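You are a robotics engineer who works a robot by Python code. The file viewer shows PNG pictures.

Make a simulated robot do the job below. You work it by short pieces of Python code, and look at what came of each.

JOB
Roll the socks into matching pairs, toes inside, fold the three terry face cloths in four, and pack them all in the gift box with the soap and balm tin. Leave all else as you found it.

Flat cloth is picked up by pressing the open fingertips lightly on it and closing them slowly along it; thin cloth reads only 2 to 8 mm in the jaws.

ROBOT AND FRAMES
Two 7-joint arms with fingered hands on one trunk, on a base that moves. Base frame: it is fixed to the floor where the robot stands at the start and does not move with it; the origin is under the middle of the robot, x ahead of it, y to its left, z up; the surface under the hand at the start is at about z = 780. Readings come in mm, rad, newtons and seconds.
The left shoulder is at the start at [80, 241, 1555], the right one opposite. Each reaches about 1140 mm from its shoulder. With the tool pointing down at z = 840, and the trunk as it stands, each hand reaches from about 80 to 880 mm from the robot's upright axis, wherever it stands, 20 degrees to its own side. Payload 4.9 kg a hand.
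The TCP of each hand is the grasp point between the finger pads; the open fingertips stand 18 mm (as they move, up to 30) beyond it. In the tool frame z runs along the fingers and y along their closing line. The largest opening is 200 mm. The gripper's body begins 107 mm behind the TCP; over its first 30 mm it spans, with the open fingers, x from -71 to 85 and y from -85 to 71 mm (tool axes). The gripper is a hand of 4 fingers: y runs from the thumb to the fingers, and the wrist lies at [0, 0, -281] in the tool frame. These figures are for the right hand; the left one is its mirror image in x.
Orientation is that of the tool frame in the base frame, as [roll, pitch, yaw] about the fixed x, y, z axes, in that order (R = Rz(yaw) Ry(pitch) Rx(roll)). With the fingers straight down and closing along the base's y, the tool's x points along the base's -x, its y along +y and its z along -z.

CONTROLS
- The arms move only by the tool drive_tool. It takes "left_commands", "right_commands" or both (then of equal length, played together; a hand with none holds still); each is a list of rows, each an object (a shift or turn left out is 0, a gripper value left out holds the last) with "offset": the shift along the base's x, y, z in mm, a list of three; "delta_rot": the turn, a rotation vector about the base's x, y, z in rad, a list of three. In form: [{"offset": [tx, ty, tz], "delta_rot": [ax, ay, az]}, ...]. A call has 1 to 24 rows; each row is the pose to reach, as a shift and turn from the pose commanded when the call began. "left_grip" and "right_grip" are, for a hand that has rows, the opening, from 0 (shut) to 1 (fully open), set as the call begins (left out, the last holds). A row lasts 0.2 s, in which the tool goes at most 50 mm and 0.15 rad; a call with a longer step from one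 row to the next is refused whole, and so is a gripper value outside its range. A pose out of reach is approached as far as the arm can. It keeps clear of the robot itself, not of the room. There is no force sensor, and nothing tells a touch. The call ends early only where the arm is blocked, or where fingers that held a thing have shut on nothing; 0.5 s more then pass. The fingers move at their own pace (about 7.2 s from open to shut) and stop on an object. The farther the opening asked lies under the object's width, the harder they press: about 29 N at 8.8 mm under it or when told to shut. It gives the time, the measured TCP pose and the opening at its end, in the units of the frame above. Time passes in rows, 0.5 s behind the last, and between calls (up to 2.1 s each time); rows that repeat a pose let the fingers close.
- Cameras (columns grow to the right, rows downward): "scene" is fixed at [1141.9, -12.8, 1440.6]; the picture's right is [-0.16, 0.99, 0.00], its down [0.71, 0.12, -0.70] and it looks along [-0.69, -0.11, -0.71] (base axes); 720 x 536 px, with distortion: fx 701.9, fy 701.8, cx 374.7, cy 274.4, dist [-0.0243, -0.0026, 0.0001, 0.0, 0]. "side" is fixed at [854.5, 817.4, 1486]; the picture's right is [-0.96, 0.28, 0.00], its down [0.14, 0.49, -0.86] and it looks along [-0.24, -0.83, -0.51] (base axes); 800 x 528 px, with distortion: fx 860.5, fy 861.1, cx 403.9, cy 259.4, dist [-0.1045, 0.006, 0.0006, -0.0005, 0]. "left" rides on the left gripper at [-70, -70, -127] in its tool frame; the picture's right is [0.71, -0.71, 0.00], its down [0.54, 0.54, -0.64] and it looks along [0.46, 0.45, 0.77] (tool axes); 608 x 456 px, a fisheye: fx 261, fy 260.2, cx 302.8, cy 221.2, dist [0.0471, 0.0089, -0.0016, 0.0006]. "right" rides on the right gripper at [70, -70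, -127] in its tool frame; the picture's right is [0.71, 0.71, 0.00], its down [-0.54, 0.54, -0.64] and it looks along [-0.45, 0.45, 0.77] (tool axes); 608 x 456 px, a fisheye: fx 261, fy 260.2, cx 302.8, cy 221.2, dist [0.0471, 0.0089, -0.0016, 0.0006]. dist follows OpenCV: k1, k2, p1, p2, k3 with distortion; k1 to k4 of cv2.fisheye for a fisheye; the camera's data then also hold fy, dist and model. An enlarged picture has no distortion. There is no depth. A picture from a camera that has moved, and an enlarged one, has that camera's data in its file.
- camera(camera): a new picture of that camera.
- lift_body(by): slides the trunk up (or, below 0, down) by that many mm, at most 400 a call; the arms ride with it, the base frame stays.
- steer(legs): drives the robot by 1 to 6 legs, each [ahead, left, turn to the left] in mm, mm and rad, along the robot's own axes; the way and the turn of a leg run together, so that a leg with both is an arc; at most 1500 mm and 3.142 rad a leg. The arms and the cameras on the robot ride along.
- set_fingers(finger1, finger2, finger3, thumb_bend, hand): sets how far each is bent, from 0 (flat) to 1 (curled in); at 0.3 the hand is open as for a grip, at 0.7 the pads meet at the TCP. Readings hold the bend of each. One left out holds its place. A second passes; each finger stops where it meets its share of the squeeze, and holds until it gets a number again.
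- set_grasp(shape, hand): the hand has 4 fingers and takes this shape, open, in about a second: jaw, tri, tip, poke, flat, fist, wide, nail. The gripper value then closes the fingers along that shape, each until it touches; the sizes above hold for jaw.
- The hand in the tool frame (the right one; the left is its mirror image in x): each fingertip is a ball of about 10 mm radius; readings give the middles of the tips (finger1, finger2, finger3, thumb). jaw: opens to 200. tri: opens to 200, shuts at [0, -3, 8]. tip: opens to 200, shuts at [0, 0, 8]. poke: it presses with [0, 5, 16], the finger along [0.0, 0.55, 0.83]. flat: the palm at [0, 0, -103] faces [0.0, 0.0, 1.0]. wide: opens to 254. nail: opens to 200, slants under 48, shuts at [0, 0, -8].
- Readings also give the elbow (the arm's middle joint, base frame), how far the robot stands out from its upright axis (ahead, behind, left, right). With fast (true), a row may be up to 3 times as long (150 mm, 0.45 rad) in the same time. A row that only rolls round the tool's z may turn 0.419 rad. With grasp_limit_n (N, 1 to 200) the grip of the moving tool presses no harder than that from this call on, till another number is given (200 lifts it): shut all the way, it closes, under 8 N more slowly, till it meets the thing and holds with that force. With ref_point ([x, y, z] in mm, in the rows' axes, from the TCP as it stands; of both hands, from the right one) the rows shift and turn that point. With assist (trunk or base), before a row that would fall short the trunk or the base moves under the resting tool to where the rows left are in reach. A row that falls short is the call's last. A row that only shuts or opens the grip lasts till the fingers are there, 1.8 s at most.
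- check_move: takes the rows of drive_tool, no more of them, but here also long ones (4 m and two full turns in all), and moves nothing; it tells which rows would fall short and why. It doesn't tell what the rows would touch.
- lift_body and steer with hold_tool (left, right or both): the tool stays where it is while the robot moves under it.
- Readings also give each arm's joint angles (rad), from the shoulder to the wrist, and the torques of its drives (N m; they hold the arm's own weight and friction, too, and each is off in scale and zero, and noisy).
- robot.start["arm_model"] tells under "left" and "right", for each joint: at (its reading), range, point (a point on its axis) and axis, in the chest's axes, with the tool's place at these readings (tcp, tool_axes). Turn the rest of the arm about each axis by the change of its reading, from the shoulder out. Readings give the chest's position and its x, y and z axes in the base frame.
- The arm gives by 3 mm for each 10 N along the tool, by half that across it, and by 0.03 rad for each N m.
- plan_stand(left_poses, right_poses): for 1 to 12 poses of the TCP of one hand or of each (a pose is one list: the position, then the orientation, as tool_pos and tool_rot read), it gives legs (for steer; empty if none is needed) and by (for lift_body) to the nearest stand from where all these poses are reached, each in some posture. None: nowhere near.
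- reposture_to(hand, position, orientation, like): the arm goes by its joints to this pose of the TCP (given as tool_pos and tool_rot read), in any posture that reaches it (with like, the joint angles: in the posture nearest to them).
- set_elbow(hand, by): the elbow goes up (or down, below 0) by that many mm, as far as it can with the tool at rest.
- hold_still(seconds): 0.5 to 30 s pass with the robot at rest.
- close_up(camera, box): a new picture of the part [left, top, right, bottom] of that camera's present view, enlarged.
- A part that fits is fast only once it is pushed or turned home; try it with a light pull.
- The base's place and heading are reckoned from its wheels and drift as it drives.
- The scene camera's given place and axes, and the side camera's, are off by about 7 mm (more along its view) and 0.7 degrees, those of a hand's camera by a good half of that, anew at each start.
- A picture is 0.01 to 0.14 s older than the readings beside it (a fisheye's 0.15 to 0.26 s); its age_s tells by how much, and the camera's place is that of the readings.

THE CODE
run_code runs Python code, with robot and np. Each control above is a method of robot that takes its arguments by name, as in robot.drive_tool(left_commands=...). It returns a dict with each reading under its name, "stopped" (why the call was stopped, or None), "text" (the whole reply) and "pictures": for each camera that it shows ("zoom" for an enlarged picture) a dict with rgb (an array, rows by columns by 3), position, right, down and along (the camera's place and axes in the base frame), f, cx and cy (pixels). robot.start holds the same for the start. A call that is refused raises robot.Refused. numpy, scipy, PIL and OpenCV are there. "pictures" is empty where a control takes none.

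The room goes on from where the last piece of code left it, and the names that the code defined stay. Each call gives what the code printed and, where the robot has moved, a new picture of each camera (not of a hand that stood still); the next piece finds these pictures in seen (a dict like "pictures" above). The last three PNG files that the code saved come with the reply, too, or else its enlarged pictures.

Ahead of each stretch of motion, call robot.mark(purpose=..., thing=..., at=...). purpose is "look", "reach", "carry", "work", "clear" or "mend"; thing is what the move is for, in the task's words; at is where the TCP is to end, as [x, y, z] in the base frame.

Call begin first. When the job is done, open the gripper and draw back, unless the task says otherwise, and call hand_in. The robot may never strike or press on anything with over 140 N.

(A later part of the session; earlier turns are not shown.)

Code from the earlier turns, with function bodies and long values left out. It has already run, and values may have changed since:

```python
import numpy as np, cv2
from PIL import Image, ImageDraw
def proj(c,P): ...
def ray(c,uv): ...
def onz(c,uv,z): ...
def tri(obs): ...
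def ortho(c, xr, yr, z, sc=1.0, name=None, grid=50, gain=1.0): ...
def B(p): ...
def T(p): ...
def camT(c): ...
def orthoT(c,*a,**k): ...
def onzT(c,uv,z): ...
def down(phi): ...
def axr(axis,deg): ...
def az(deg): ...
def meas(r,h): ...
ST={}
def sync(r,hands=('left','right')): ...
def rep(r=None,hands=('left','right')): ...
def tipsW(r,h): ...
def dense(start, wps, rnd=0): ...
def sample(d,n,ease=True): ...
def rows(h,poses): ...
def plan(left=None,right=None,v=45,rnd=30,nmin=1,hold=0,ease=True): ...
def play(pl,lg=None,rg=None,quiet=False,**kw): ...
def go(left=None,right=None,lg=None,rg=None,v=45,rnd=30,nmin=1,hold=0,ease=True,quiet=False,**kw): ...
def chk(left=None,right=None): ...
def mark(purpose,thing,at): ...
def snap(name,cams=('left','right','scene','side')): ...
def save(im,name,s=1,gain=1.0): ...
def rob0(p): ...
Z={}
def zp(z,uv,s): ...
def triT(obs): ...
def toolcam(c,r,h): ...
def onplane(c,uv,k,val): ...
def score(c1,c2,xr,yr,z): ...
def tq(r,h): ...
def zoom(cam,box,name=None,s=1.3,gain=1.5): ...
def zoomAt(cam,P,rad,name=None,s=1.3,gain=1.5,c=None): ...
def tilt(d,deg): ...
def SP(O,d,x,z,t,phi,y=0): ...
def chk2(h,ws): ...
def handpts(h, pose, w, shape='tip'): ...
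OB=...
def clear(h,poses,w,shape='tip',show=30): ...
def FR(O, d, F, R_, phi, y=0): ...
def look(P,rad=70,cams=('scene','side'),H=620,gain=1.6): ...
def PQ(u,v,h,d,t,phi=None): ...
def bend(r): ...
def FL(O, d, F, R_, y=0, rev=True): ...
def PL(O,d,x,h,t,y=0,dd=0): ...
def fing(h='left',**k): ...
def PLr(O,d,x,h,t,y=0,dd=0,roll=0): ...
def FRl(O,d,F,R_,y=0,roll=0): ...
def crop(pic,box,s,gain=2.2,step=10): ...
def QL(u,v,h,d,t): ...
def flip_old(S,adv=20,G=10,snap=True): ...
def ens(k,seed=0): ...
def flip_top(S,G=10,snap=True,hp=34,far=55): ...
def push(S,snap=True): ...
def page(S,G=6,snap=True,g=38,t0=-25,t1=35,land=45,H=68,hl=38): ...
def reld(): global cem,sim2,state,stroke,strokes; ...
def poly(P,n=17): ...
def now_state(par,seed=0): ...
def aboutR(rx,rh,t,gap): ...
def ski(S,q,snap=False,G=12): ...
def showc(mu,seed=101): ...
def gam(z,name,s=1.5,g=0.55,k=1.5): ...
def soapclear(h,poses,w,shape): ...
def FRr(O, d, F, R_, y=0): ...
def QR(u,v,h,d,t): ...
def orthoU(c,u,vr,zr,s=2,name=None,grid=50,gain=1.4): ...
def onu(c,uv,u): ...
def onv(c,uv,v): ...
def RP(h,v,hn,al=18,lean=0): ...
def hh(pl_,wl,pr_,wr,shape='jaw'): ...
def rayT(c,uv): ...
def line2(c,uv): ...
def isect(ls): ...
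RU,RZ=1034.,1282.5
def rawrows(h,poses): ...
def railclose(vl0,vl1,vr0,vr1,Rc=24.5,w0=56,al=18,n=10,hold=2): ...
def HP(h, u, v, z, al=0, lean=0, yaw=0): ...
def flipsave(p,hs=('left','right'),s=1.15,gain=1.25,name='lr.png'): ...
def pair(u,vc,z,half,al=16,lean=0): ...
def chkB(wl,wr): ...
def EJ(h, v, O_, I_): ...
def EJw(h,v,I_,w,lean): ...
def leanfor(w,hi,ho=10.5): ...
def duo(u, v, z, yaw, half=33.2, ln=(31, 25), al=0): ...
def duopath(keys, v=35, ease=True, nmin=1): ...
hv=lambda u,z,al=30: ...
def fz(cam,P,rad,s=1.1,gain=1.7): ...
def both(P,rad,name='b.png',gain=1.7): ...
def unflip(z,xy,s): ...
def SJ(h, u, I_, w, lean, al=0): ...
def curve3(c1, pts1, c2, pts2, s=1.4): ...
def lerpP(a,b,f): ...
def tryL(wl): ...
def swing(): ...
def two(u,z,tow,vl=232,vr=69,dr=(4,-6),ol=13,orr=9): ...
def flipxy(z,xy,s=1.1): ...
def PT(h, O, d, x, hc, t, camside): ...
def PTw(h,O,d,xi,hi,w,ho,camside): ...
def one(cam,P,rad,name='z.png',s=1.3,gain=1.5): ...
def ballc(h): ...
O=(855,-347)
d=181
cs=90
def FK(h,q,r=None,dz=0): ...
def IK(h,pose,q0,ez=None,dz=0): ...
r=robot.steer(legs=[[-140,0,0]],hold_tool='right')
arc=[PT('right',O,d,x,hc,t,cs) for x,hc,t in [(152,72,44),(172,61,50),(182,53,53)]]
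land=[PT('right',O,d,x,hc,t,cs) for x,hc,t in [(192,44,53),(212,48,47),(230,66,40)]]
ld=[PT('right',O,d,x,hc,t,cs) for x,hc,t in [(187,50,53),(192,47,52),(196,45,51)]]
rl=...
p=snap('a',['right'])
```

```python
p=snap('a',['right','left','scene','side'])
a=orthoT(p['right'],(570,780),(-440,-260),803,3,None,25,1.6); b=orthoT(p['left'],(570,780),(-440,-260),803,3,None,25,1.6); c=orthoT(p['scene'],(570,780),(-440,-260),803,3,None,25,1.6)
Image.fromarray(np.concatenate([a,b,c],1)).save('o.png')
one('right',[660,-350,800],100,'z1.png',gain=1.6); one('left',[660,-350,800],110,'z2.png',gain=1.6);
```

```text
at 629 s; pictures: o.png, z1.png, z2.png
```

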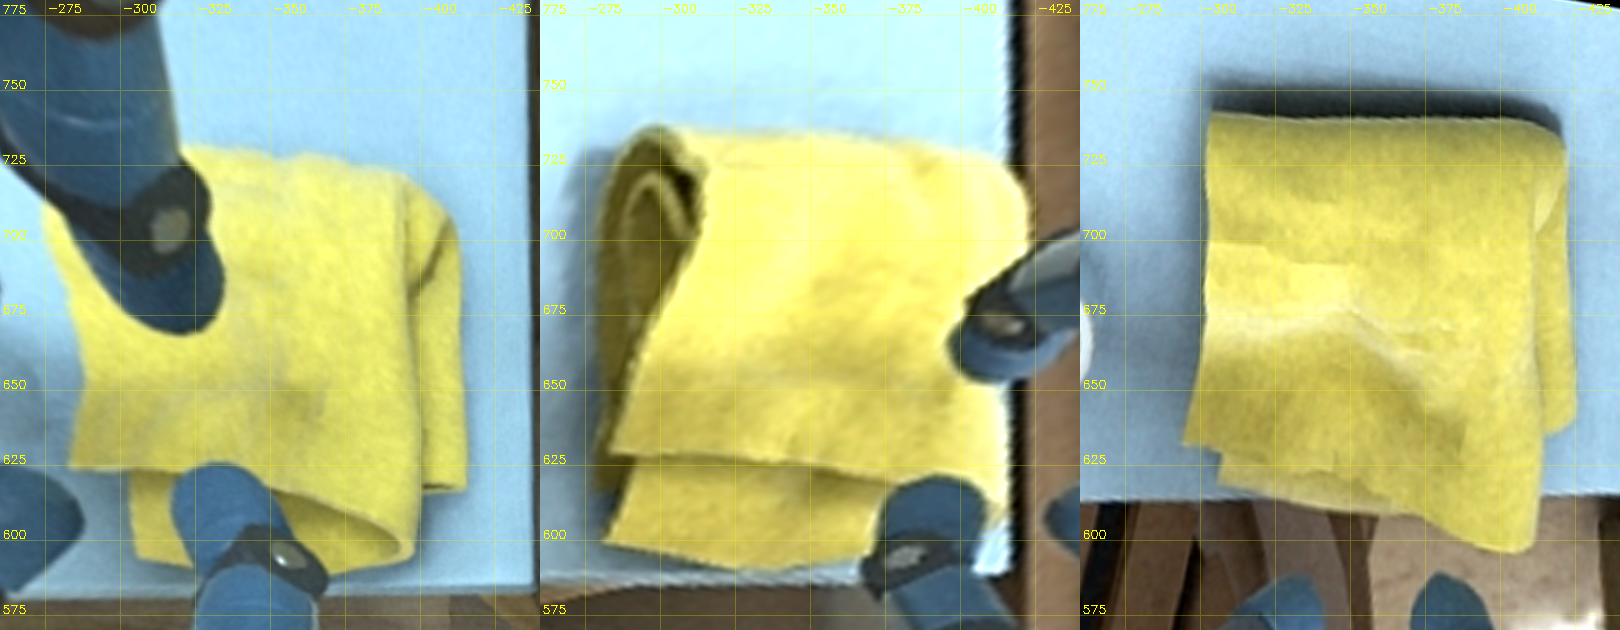

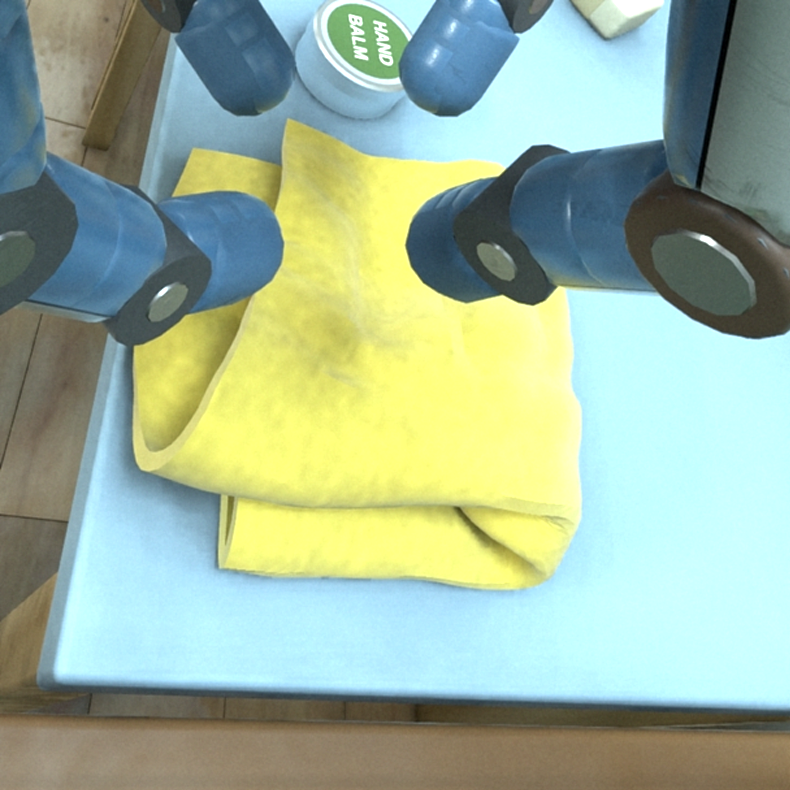

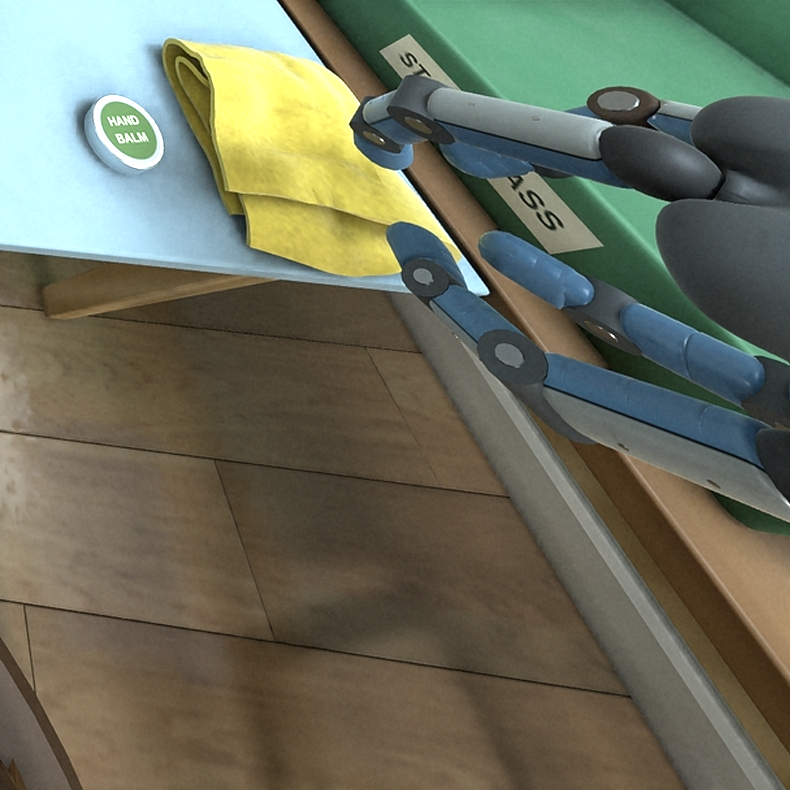

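```python
zr,zl=Z['right'],Z['left']
print('inner corner',triT([(zr,unflip(zr,(192,148),1.3)),(zl,unflip(zl,(247,246),1.3))]))
print('outer corner',triT([(zr,unflip(zr,(289,119),1.3)),(zl,unflip(zl,(224,190),1.3))]))
print('base corner',onzT(zl,unflip(zl,(230,213),1.3),785).round(0), 'base crease corner',onzT(zr,unflip(zr,(219,568),1.3),790).round(0))
zs=zoomAt('side',[640,-340,800],80,'z1.png',s=1.3,gain=1.6)
print('table edge', onzT(zr,unflip(zr,(100,420),1.3),780).round(0))
```

```text
inner corner (array([ 600.4, -291.3,  784.1]), array([2.7, 2.7]))
outer corner (array([ 627.2, -281.5,  801.7]), array([2.3, 2.3]))
base corner [ 620. -290.  785.] base crease corner [ 621. -413.  790.]
table edge [ 587. -381.  780.]
at 629 s; pictures: z1.png
```

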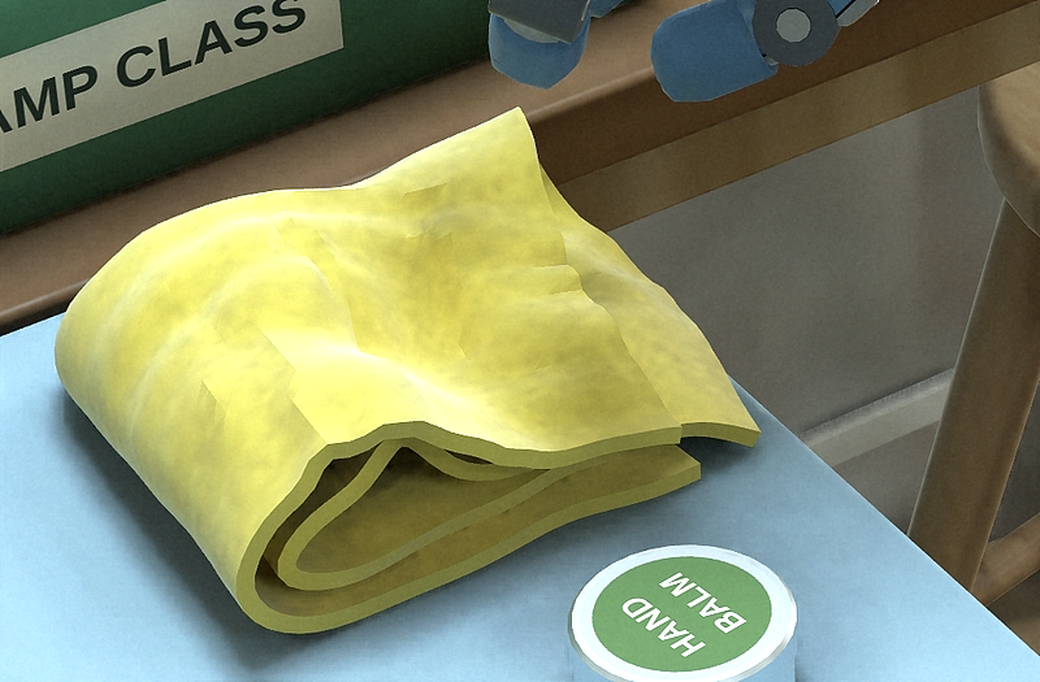

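```python
OB['yellow']=([595,-415,780],[738,-282,824]); OB['cloths']=([1003,-470,1160],[1060,-230,1305])
mark('reach','orange face cloth',RP('right',-440,85,0)[0])
r=robot.steer(legs=[[139,0,0]]); ST['r']=r; sync(r); print(r['stopped']); rep()
lw=[HP('left',850,-120,1330,10,0,0),HP('left',945,-225,1400,6,0,0),RP('left',-245,95,2)]
rw=[HP('right',770,-380,1100,12,0,50),HP('right',860,-430,1340,10,0,10),HP('right',950,-440,1400,6,0,0),RP('right',-440,95,2)]
pl=plan(lw,rw,v=45)
print(len(pl['left']),min(hh(a,56,b,56) for a,b in zip(pl['left'],pl['right'])))
for h in ('left','right'): clear(h,pl[h],56,'jaw')
idx=np.linspace(0,len(pl['left'])-1,min(22,len(pl['left']))).astype(int)
chkB([pl['left'][i] for i in idx]+[RP('left',-250,7,2)],[pl['right'][i] for i in idx]+[RP('right',-440,7,2)])
```

```text
None
left pos [ 782.2    1.1 1097.7] err [0. 0. 0.] roterr 0.0 y [ 0.75 -0.64  0.12] z [ 0.17  0.02 -0.98] w 54.7 jaw q [ 0.4   1.64 -2.07  2.15  1.15 -1.19  1.17]
right pos [ 748.  -351.1  886.4] err [0. 0. 0.] roterr 0.0 y [-0.65  0.7  -0.31] z [ 0.44  0.01 -0.9 ] w 44.9 jaw q [ 1.5   1.12 -2.44  2.08  0.22 -0.95 -1.15]
t 630.3 stopped None base [258. -14.] 0.002 chest z 1554.7
18 60.7
clear {}
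clear {}
['every row is in reach']
at 630 s; pictures: scene, right, left, side
```

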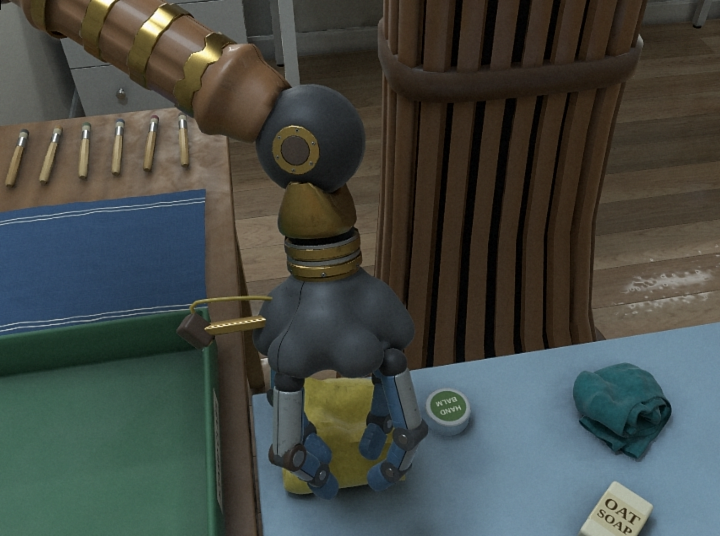

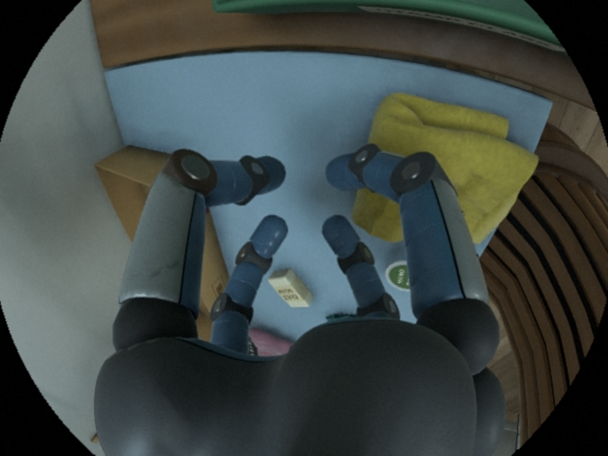

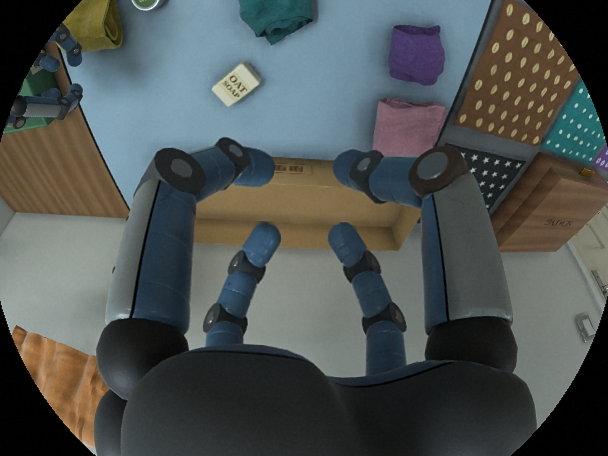

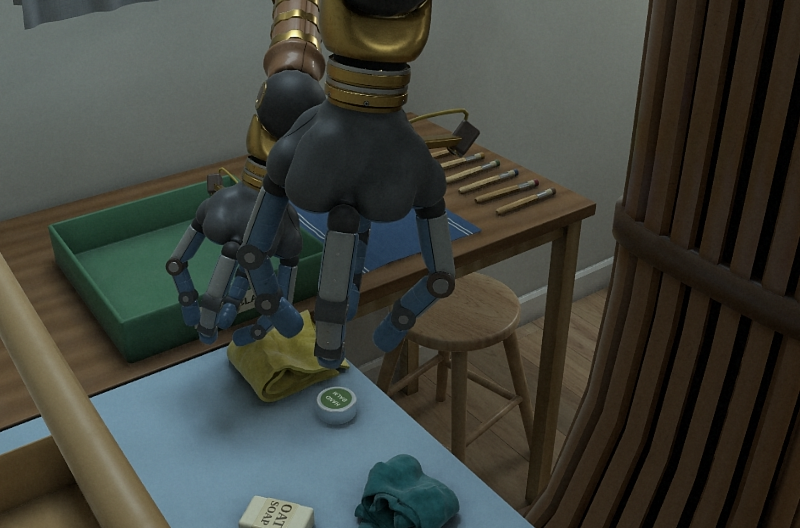

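```python
lw=[HP('left',830,-120,1290,10,0,0),HP('left',900,-215,1385,8,0,0)]
rw=[HP('right',765,-380,1100,12,0,50),HP('right',830,-430,1310,10,0,10),HP('right',900,-440,1385,8,0,0)]
go(lw,rw,lg=0.28,rg=0.28,v=45)
p=snap('a',['left','right']); flipsave(p)
print(proj(p['left'],B([1072.6,-392,1440.6])),proj(p['right'],B([1072.6,-392,1440.6])))
both([1034,-350,1230],160)
```

```text
left pos [ 897.9 -215.  1392.8] err [-1.  -0.  -0.1] roterr 0.3 y [ 0.7 -0.7  0.1] z [ 0.14 -0.   -0.99] w 54.7 jaw q [ 0.03  1.89 -1.66  1.51  1.74 -1.48  0.69]
right pos [ 898.1 -439.5 1392.2] err [-0.8  0.5 -0.7] roterr 0.4 y [0.7  0.71 0.09] z [ 0.14 -0.01 -0.99] w 56.8 jaw q [ 1.25  1.66 -1.36  1.94  1.63 -1.63 -0.09]
t 634.5 stopped None base [258. -14.] 0.002 chest z 1553.5
[151.00012498 344.06653106] [346.44656413 356.73722471]
at 634 s; pictures: scene, right, left, side, lr.png, b.png
```

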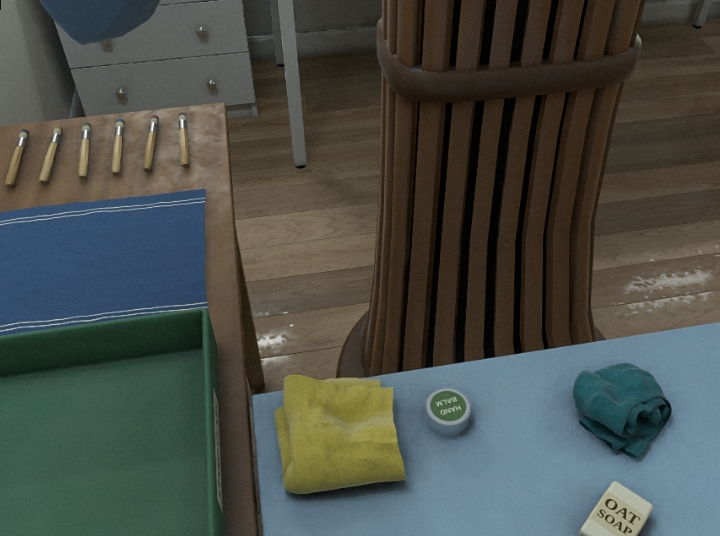

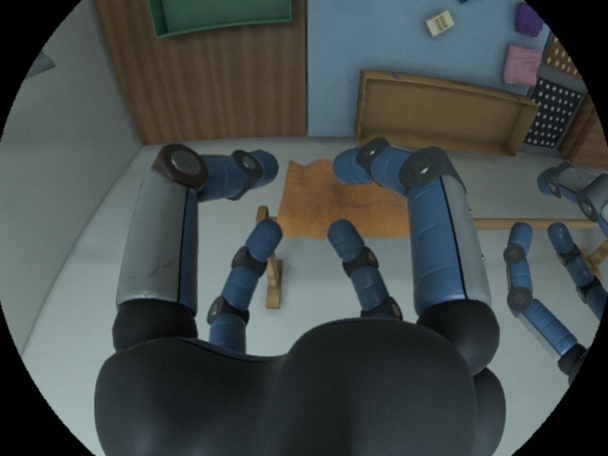

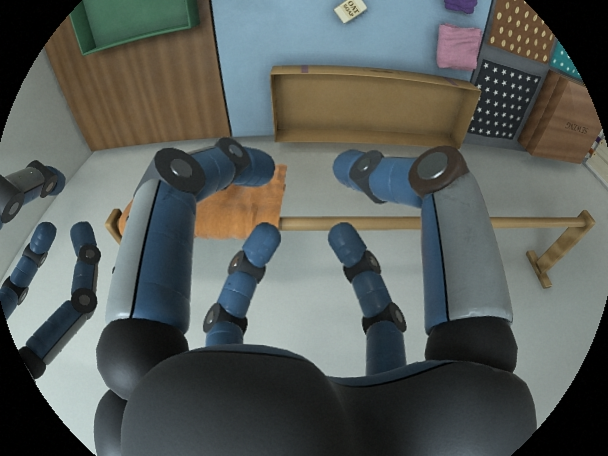

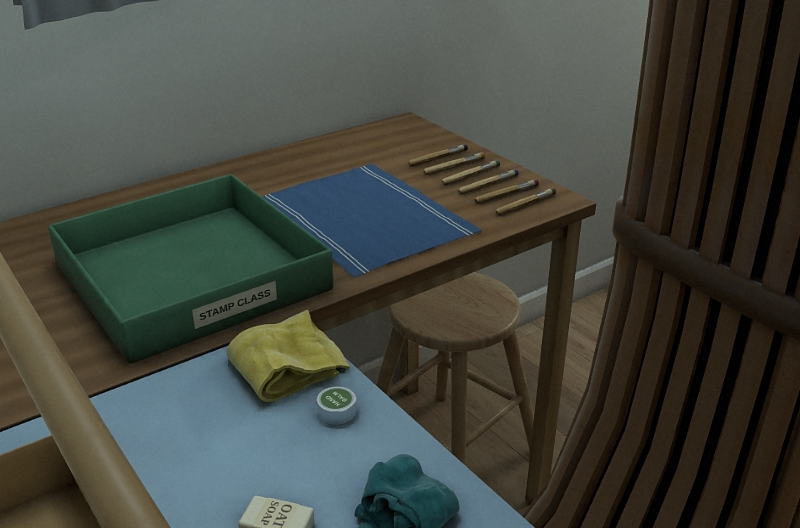

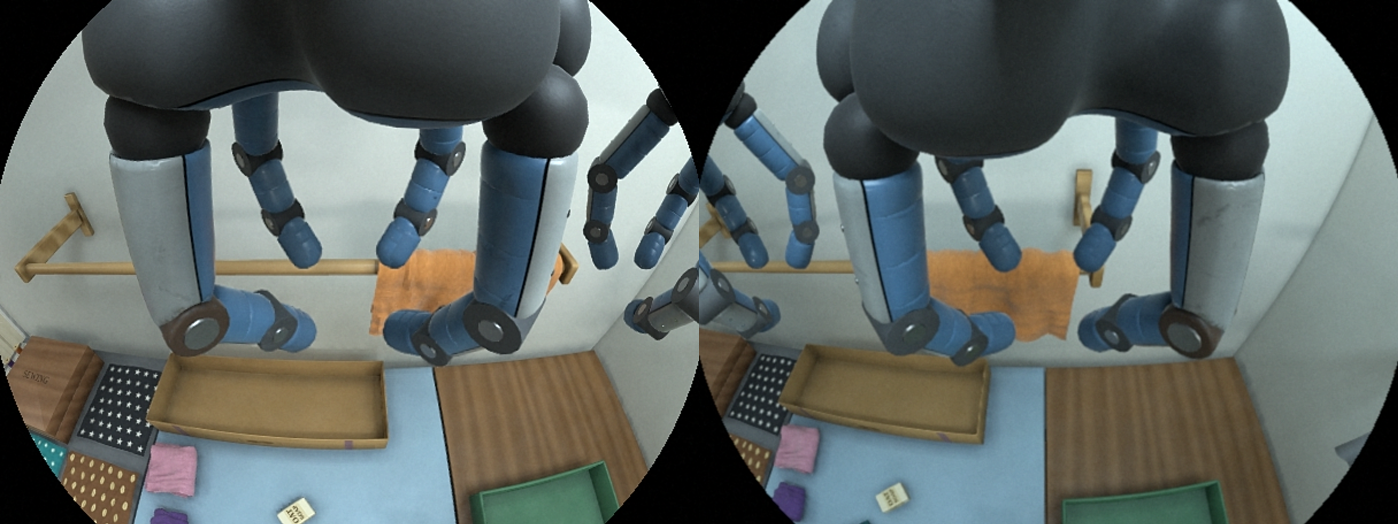

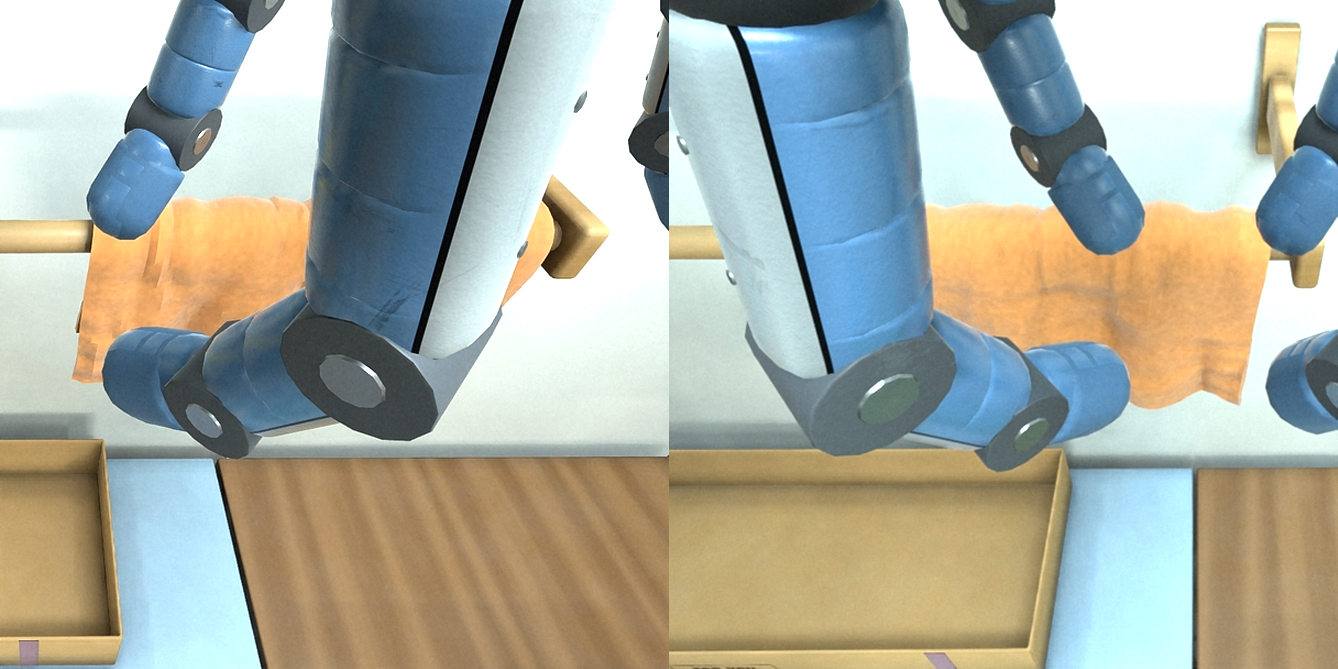

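```python
print('side cam spot in left pic',proj(p['left'],B(T(np.array([854.5,817.4,1486.])))))
a=orthoU(p['left'],1022,(-500,-200),(1120,1330),3,None,25,1.3); b=orthoU(p['right'],1022,(-500,-200),(1120,1330),3,None,25,1.3)
Image.fromarray(np.concatenate([a,b],0)).save('o.png')
one('left',[1034,-245,1220],90,'z1.png',gain=1.2); one('right',[1034,-450,1230],90,'z2.png',gain=1.2);
```

```text
side cam spot in left pic [650.91390424 313.20074339]
at 634 s; pictures: o.png, z1.png, z2.png
```

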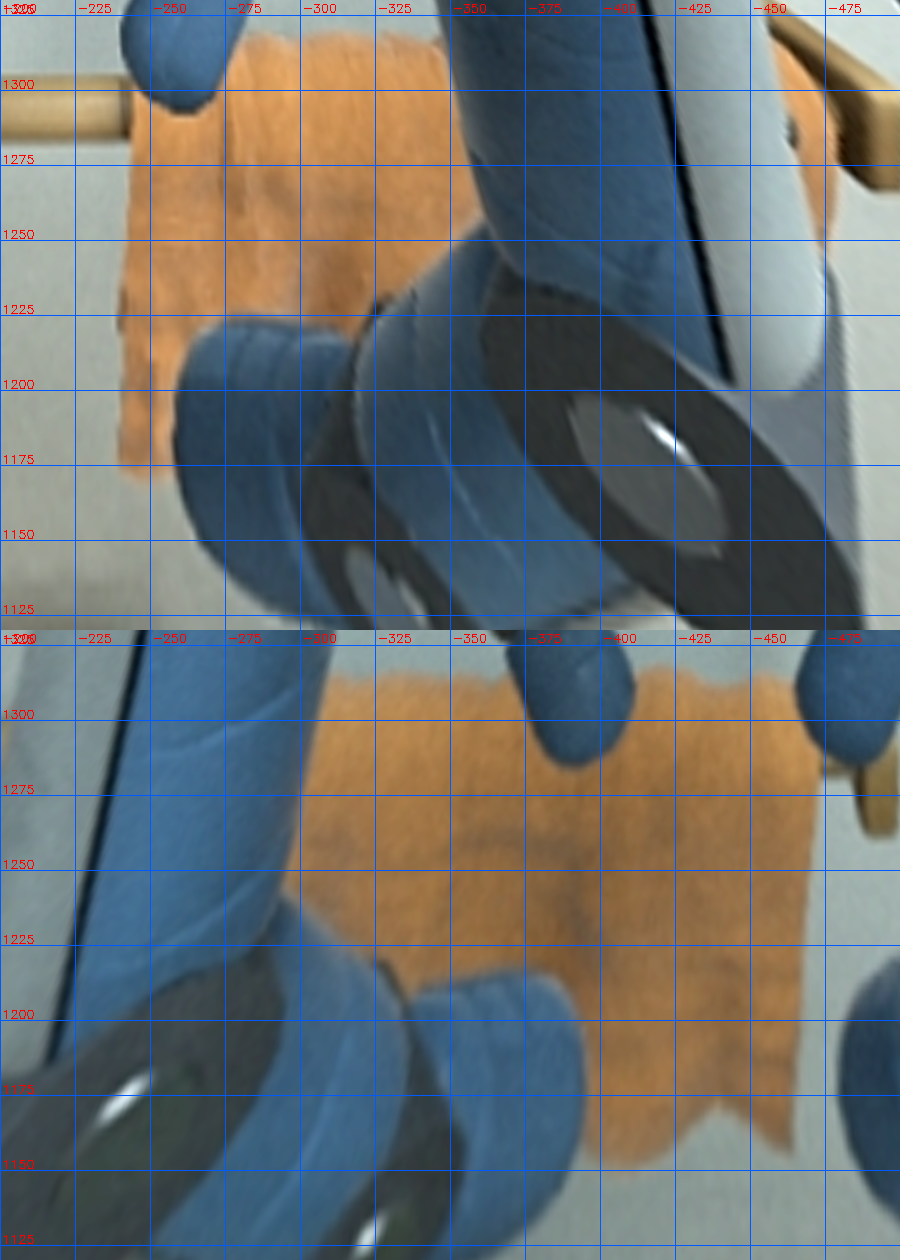

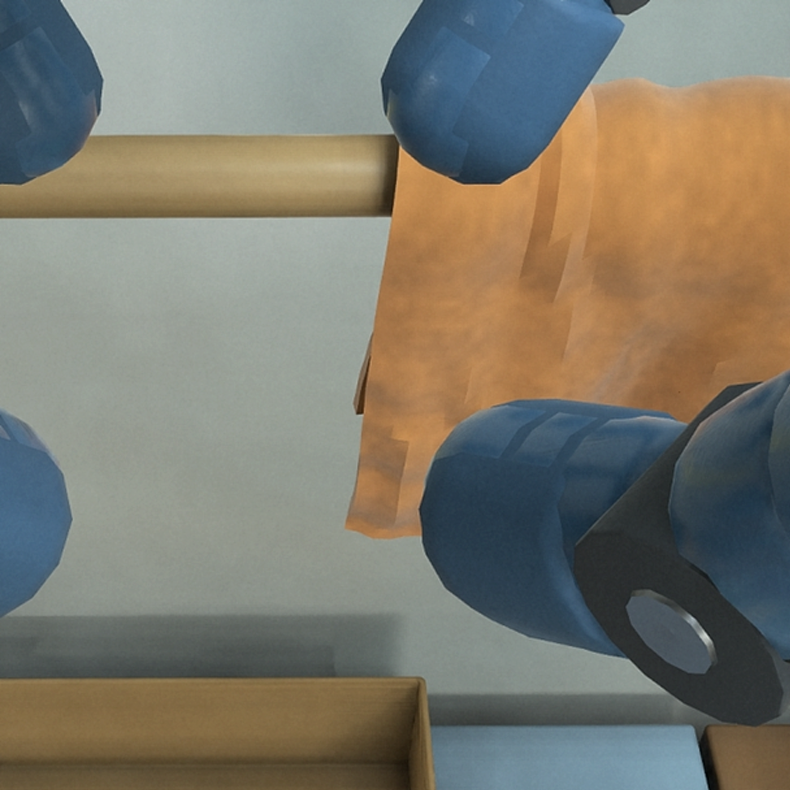

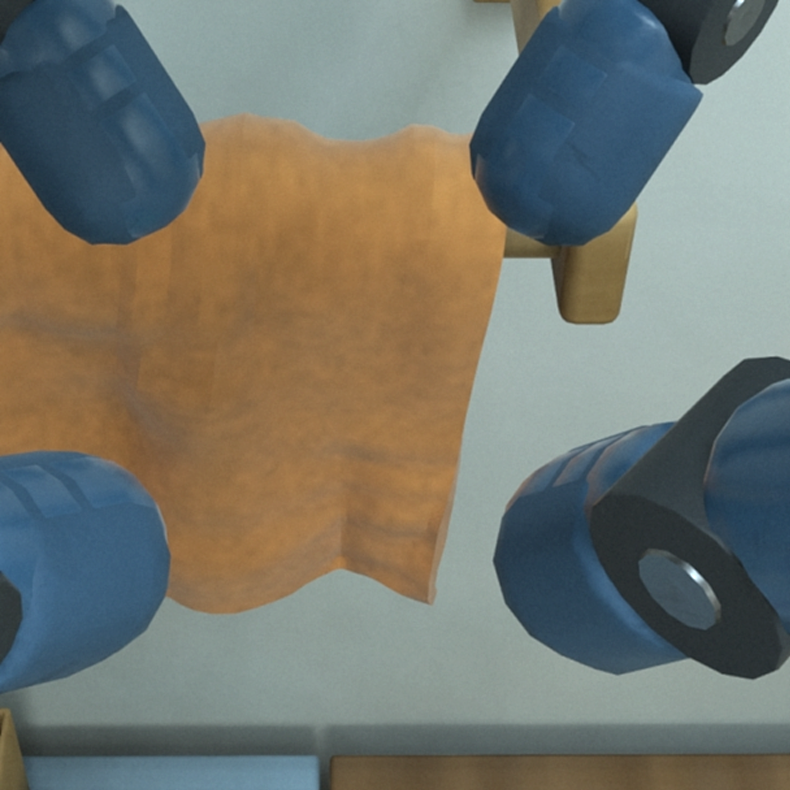

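```python
OB['bracket']=([1015,-500,1262],[1190,-484,1300])
def RF(h,v,phi,Rc,al=3,a=26.9):
    # front pair of balls at angle phi (from top toward the robot) round the rail
    fu=RU-Rc*np.sin(np.radians(phi)); fz_=RZ+Rc*np.cos(np.radians(phi))
    return HP(h,fu+a*np.cos(np.radians(al)),v,fz_+a*np.sin(np.radians(al)),al,0,0)
VL,VR=-258,-438
def appr(h,v): return [HP(h,1000,v,1375,5,0,0),HP(h,1043,v,1345,3,0,0),RF(h,v,28,32)]
def strk(h,v): return [RF(h,v,ph,rc) for ph,rc in [(30,26.5),(40,24.5),(52,24.3),(64,24.3),(76,24.5),(80,26)]]
pl=plan(appr('left',VL),appr('right',VR),v=28,rnd=25)
sl,sr=strk('left',VL),strk('right',VR)
pc=railclose(VL,VL-6,VR,VR+6,al=3)
chkB(pl['left']+sl+pc['left'][::3],pl['right']+sr+pc['right'][::3])
OBs=dict(OB); OB.pop('cloths'); OB.pop('rod')
clear('right',pl['right']+sr,56,'jaw'); clear('left',pl['left']+sl,56,'jaw'); print(hh(sl[0],56,sr[0],56),hh(pc['left'][-1],10,pc['right'][-1],10))
OB.update(OBs)
```

```text
['every row is in reach']
clear {'bracket': (-0.2, 13, 2)}
clear {}
45.7 33.7
at 634 s; pictures: scene, side
```

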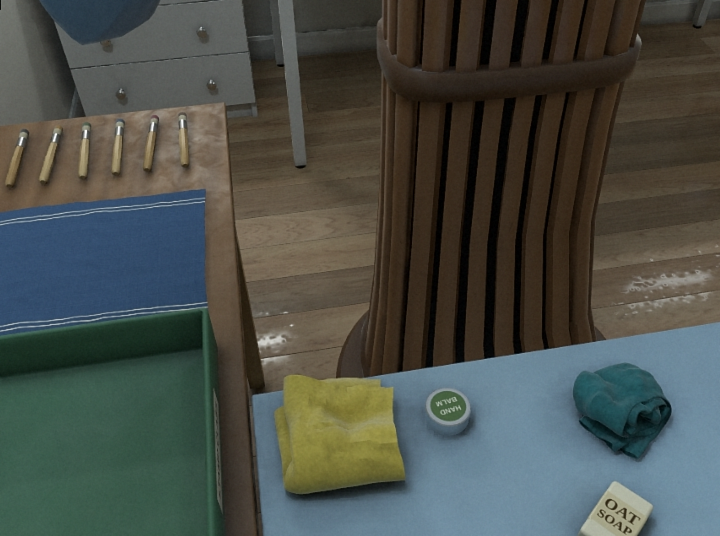

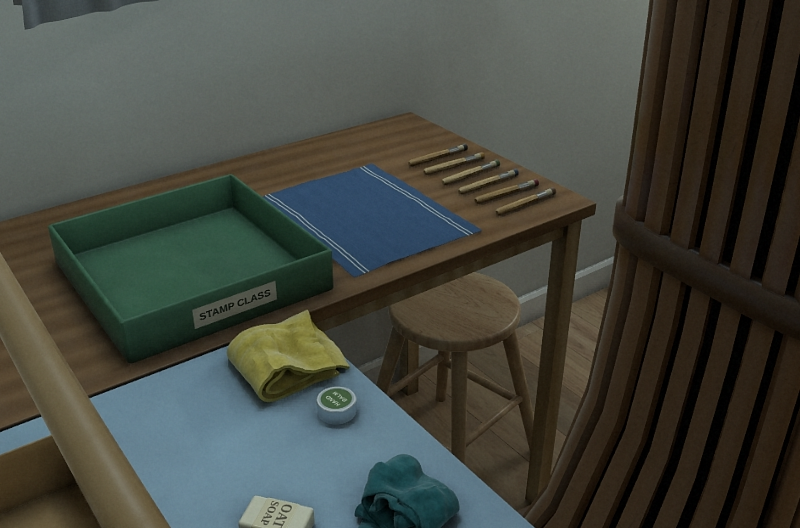

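```python
VL,VR=-258,-433
pl=plan(appr('left',VL),appr('right',VR),v=28,rnd=25)
sl,sr=strk('left',VL),strk('right',VR)
mark('reach','orange face cloth',sr[-1][0])
play(pl)
p=snap('a',['left','right']); flipsave(p)
pre=p
```

```text
left pos [1043.9 -258.1 1320.6] err [-1.5 -0.1  0.4] roterr 0.3 y [ 0.71 -0.71  0.03] z [ 0.05  0.   -1.  ] w 54.7 jaw q [-0.28  1.69 -1.72  0.71  1.71 -1.53  0.19]
right pos [1044.1 -432.7 1321.4] err [-1.3  0.3  1.2] roterr 0.4 y [0.7  0.71 0.03] z [ 0.05 -0.   -1.  ] w 56.8 jaw q [ 0.92  1.59 -1.48  1.42  1.55 -1.62 -0.29]
t 637.1 stopped None base [258. -14.] 0.002 chest z 1555.6
at 637 s; pictures: scene, right, left, side, lr.png
```

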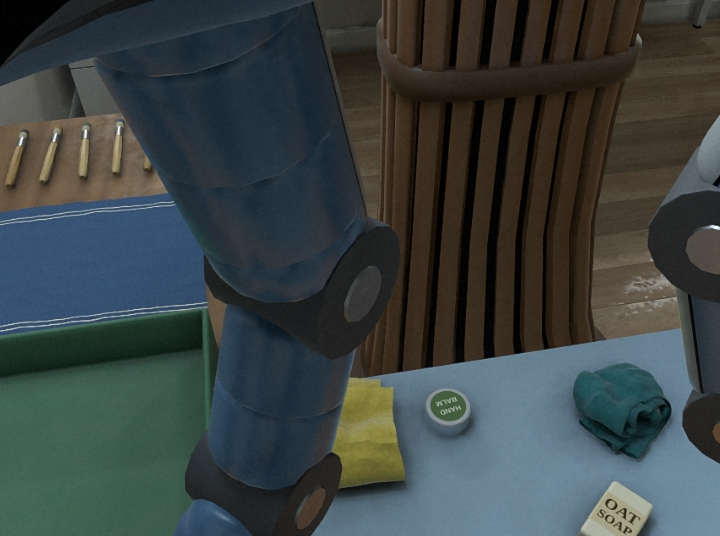

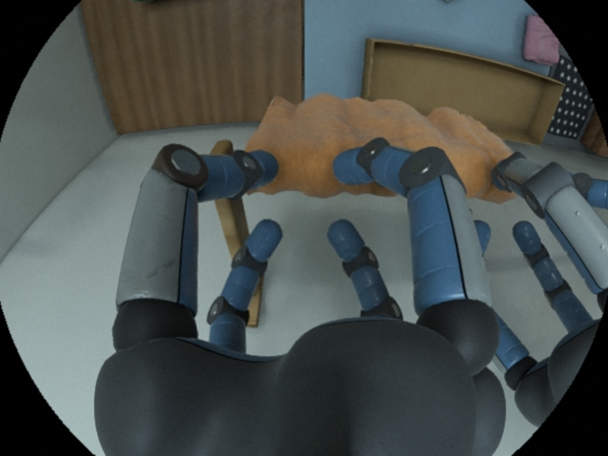

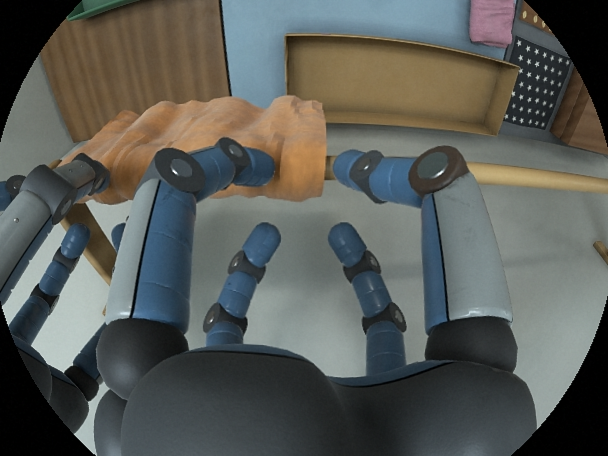

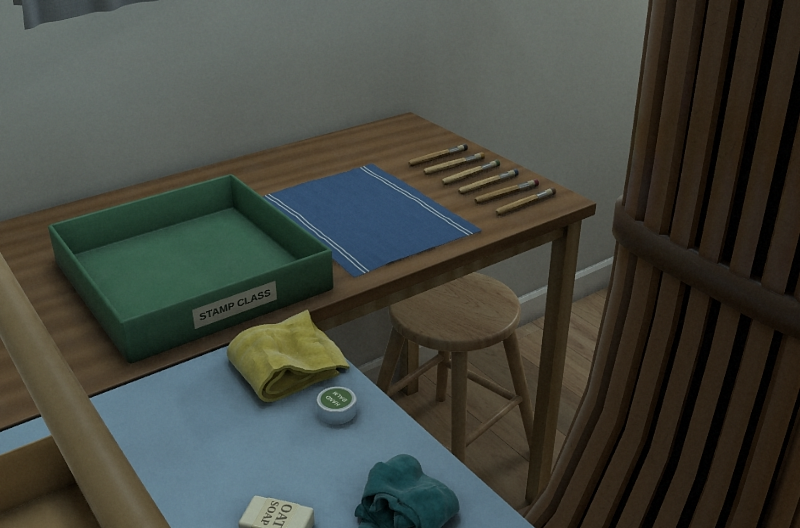

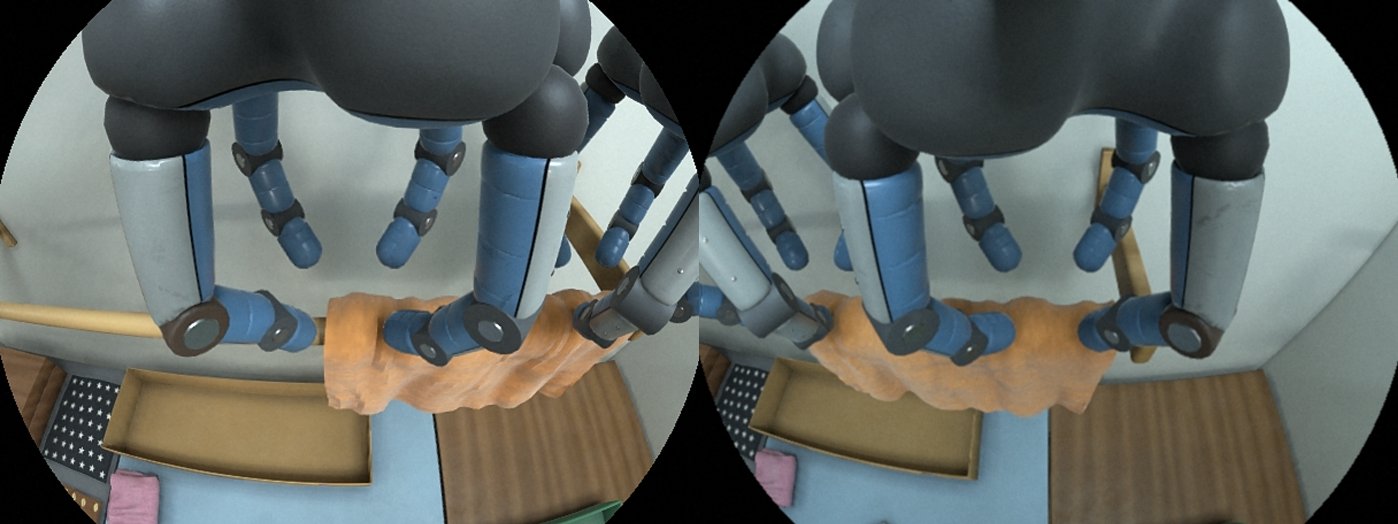

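```python
mark('work','orange face cloth',RP('right',VR+6,22,3)[0])
play({'left':sl+[RP('left',VL,7,3)],'right':sr+[RP('right',VR,7,3)]})
mid=snap('a',['left','right']); flipsave(mid,name='mid.png')
pc=railclose(VL,VL-6,VR,VR+6,al=3)
play(pc,lg=0,rg=0,grasp_limit_n=10)
p=snap('a',['left','right']); flipsave(p)
```

```text
left pos [1031.  -258.  1298.2] err [-2.2 -0.   0.7] roterr 0.2 y [ 0.71 -0.71  0.03] z [ 0.05  0.   -1.  ] w 54.7 jaw q [-0.24  1.68 -1.74  0.8   1.72 -1.49  0.25]
right pos [1031.7 -432.8 1298. ] err [-1.5  0.2  0.5] roterr 0.4 y [0.7  0.71 0.03] z [ 0.05 -0.   -1.  ] w 56.8 jaw q [ 0.95  1.58 -1.52  1.47  1.54 -1.58 -0.27]
t 639.0 stopped None base [258. -14.] 0.002 chest z 1554.7
left pos [1030.2 -264.2 1314.4] err [-2.2 -0.2  0.5] roterr 0.1 y [ 0.71 -0.71  0.04] z [ 0.05  0.   -1.  ] w 16.7 jaw q [-0.26  1.69 -1.73  0.78  1.72 -1.51  0.24]
right pos [1030.7 -426.5 1314.9] err [-1.6  0.5  1. ] roterr 0.4 y [0.7  0.71 0.03] z [ 0.05 -0.   -1.  ] w 17.8 jaw q [ 0.95  1.59 -1.49  1.48  1.55 -1.61 -0.26]
t 643.3 stopped None base [258. -14.] 0.002 chest z 1554.7
at 643 s; pictures: scene, right, left, side, mid.png, lr.png
```

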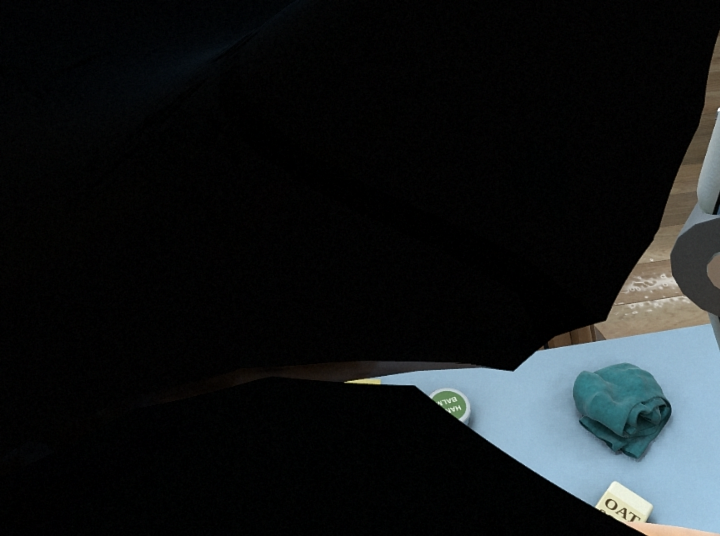

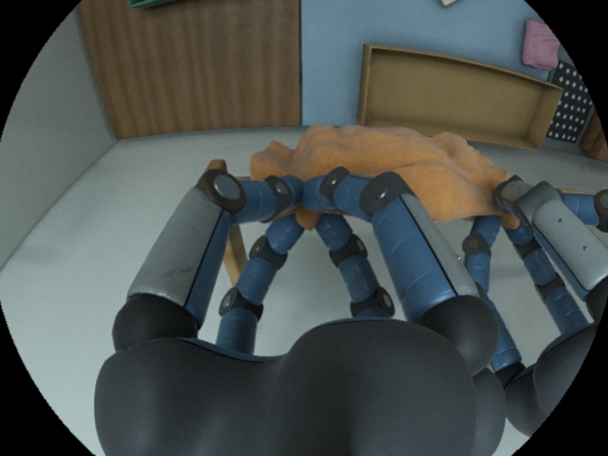

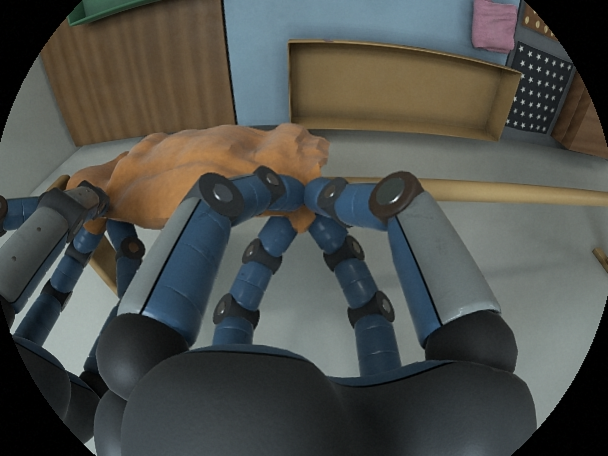

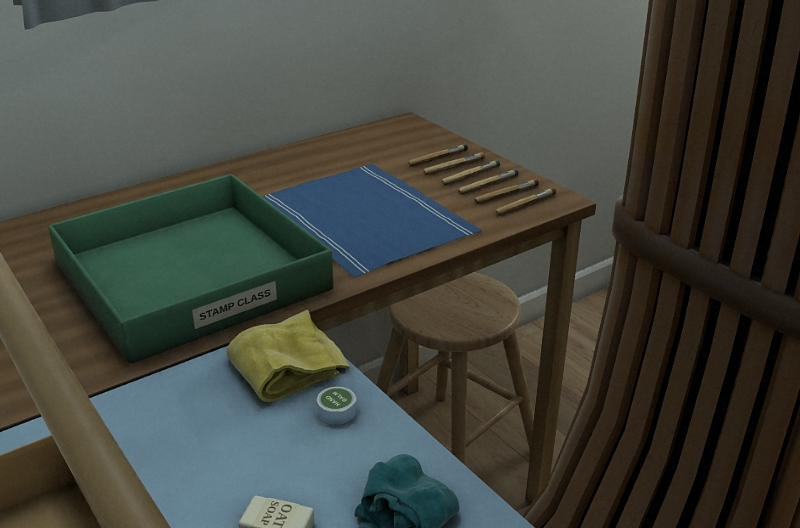

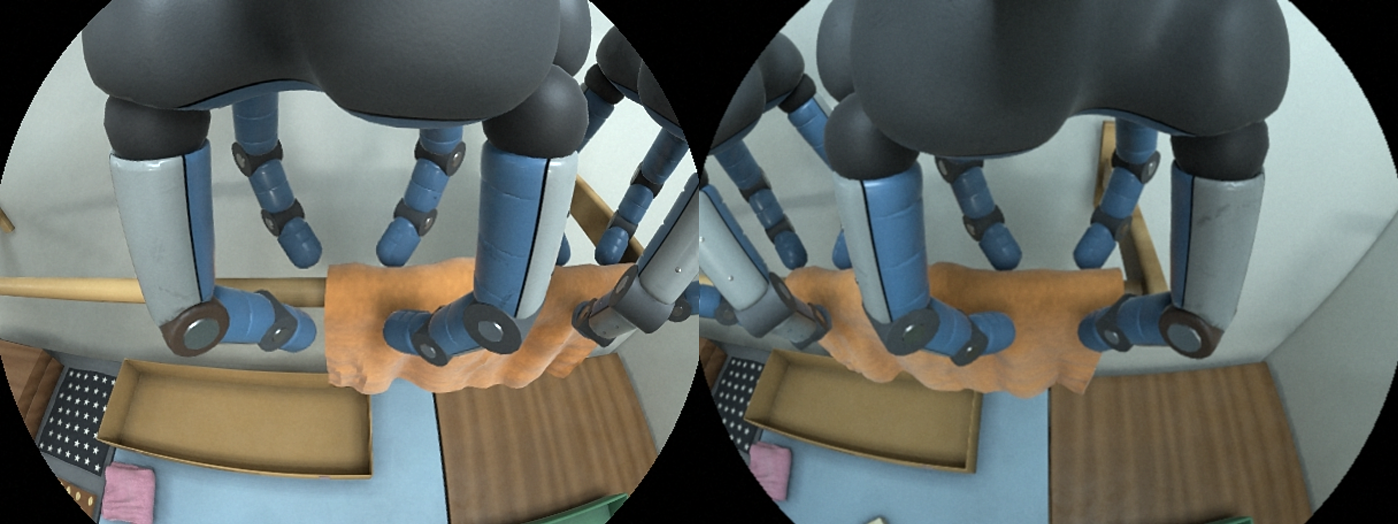

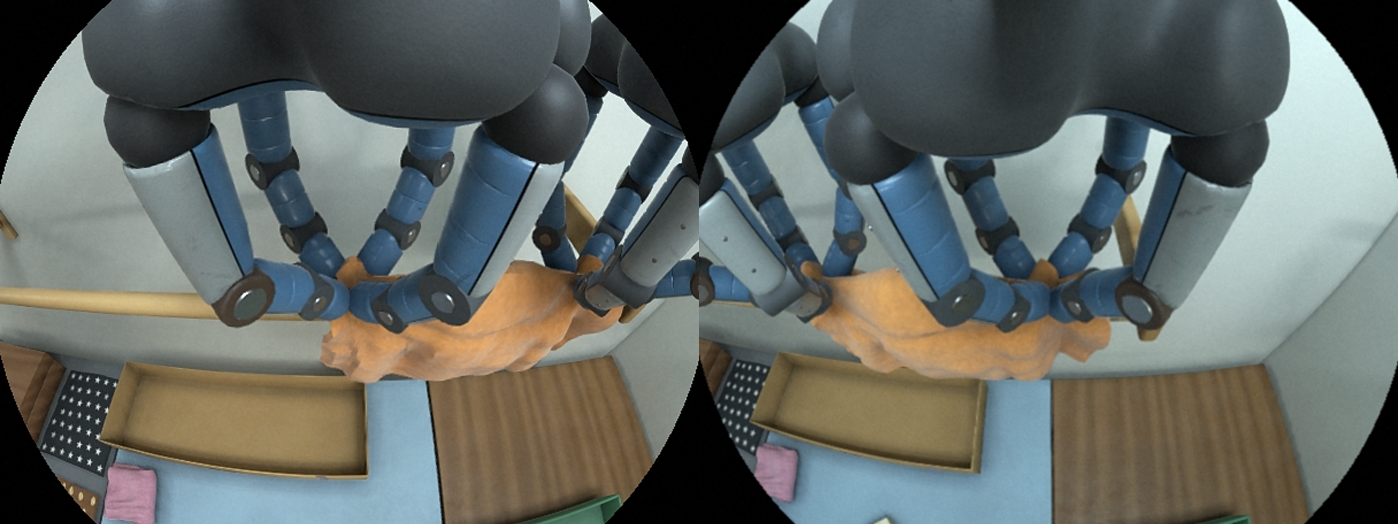

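```python
cl,cr=ballc('left'),ballc('right'); half=(cl[1]-cr[1])/2; vc=(cl[1]+cr[1])/2; H2=half+1; print(cl,cr,half)
keys=[(cl[0],vc,cl[2],0,half,0,0,3),(1031,vc,1370,0,half+.5,0,0,6),(1020,vc+2,1440,0,H2,0,0,10),(960,vc+10,1458,0,H2,1,1,12),(905,vc+25,1380,0,H2,2,2,12),(895,-305,1180,0,H2,2,2,10),(915,-290,985,0,H2,2,2,10)]
pl1=duopath(keys,v=32)
idx=np.linspace(0,len(pl1['left'])-1,22).astype(int); chkB([pl1['left'][i] for i in idx],[pl1['right'][i] for i in idx])
print(len(pl1['left']),min(hh(a,17,b,17) for a,b in zip(pl1['left'],pl1['right'])))
```

```text
[1032.77233411 -264.         1305.92526065] [1032.77233411 -427.         1305.92526065] 81.5
['every row is in reach']
22 29.0
at 644 s; pictures: scene, side
```

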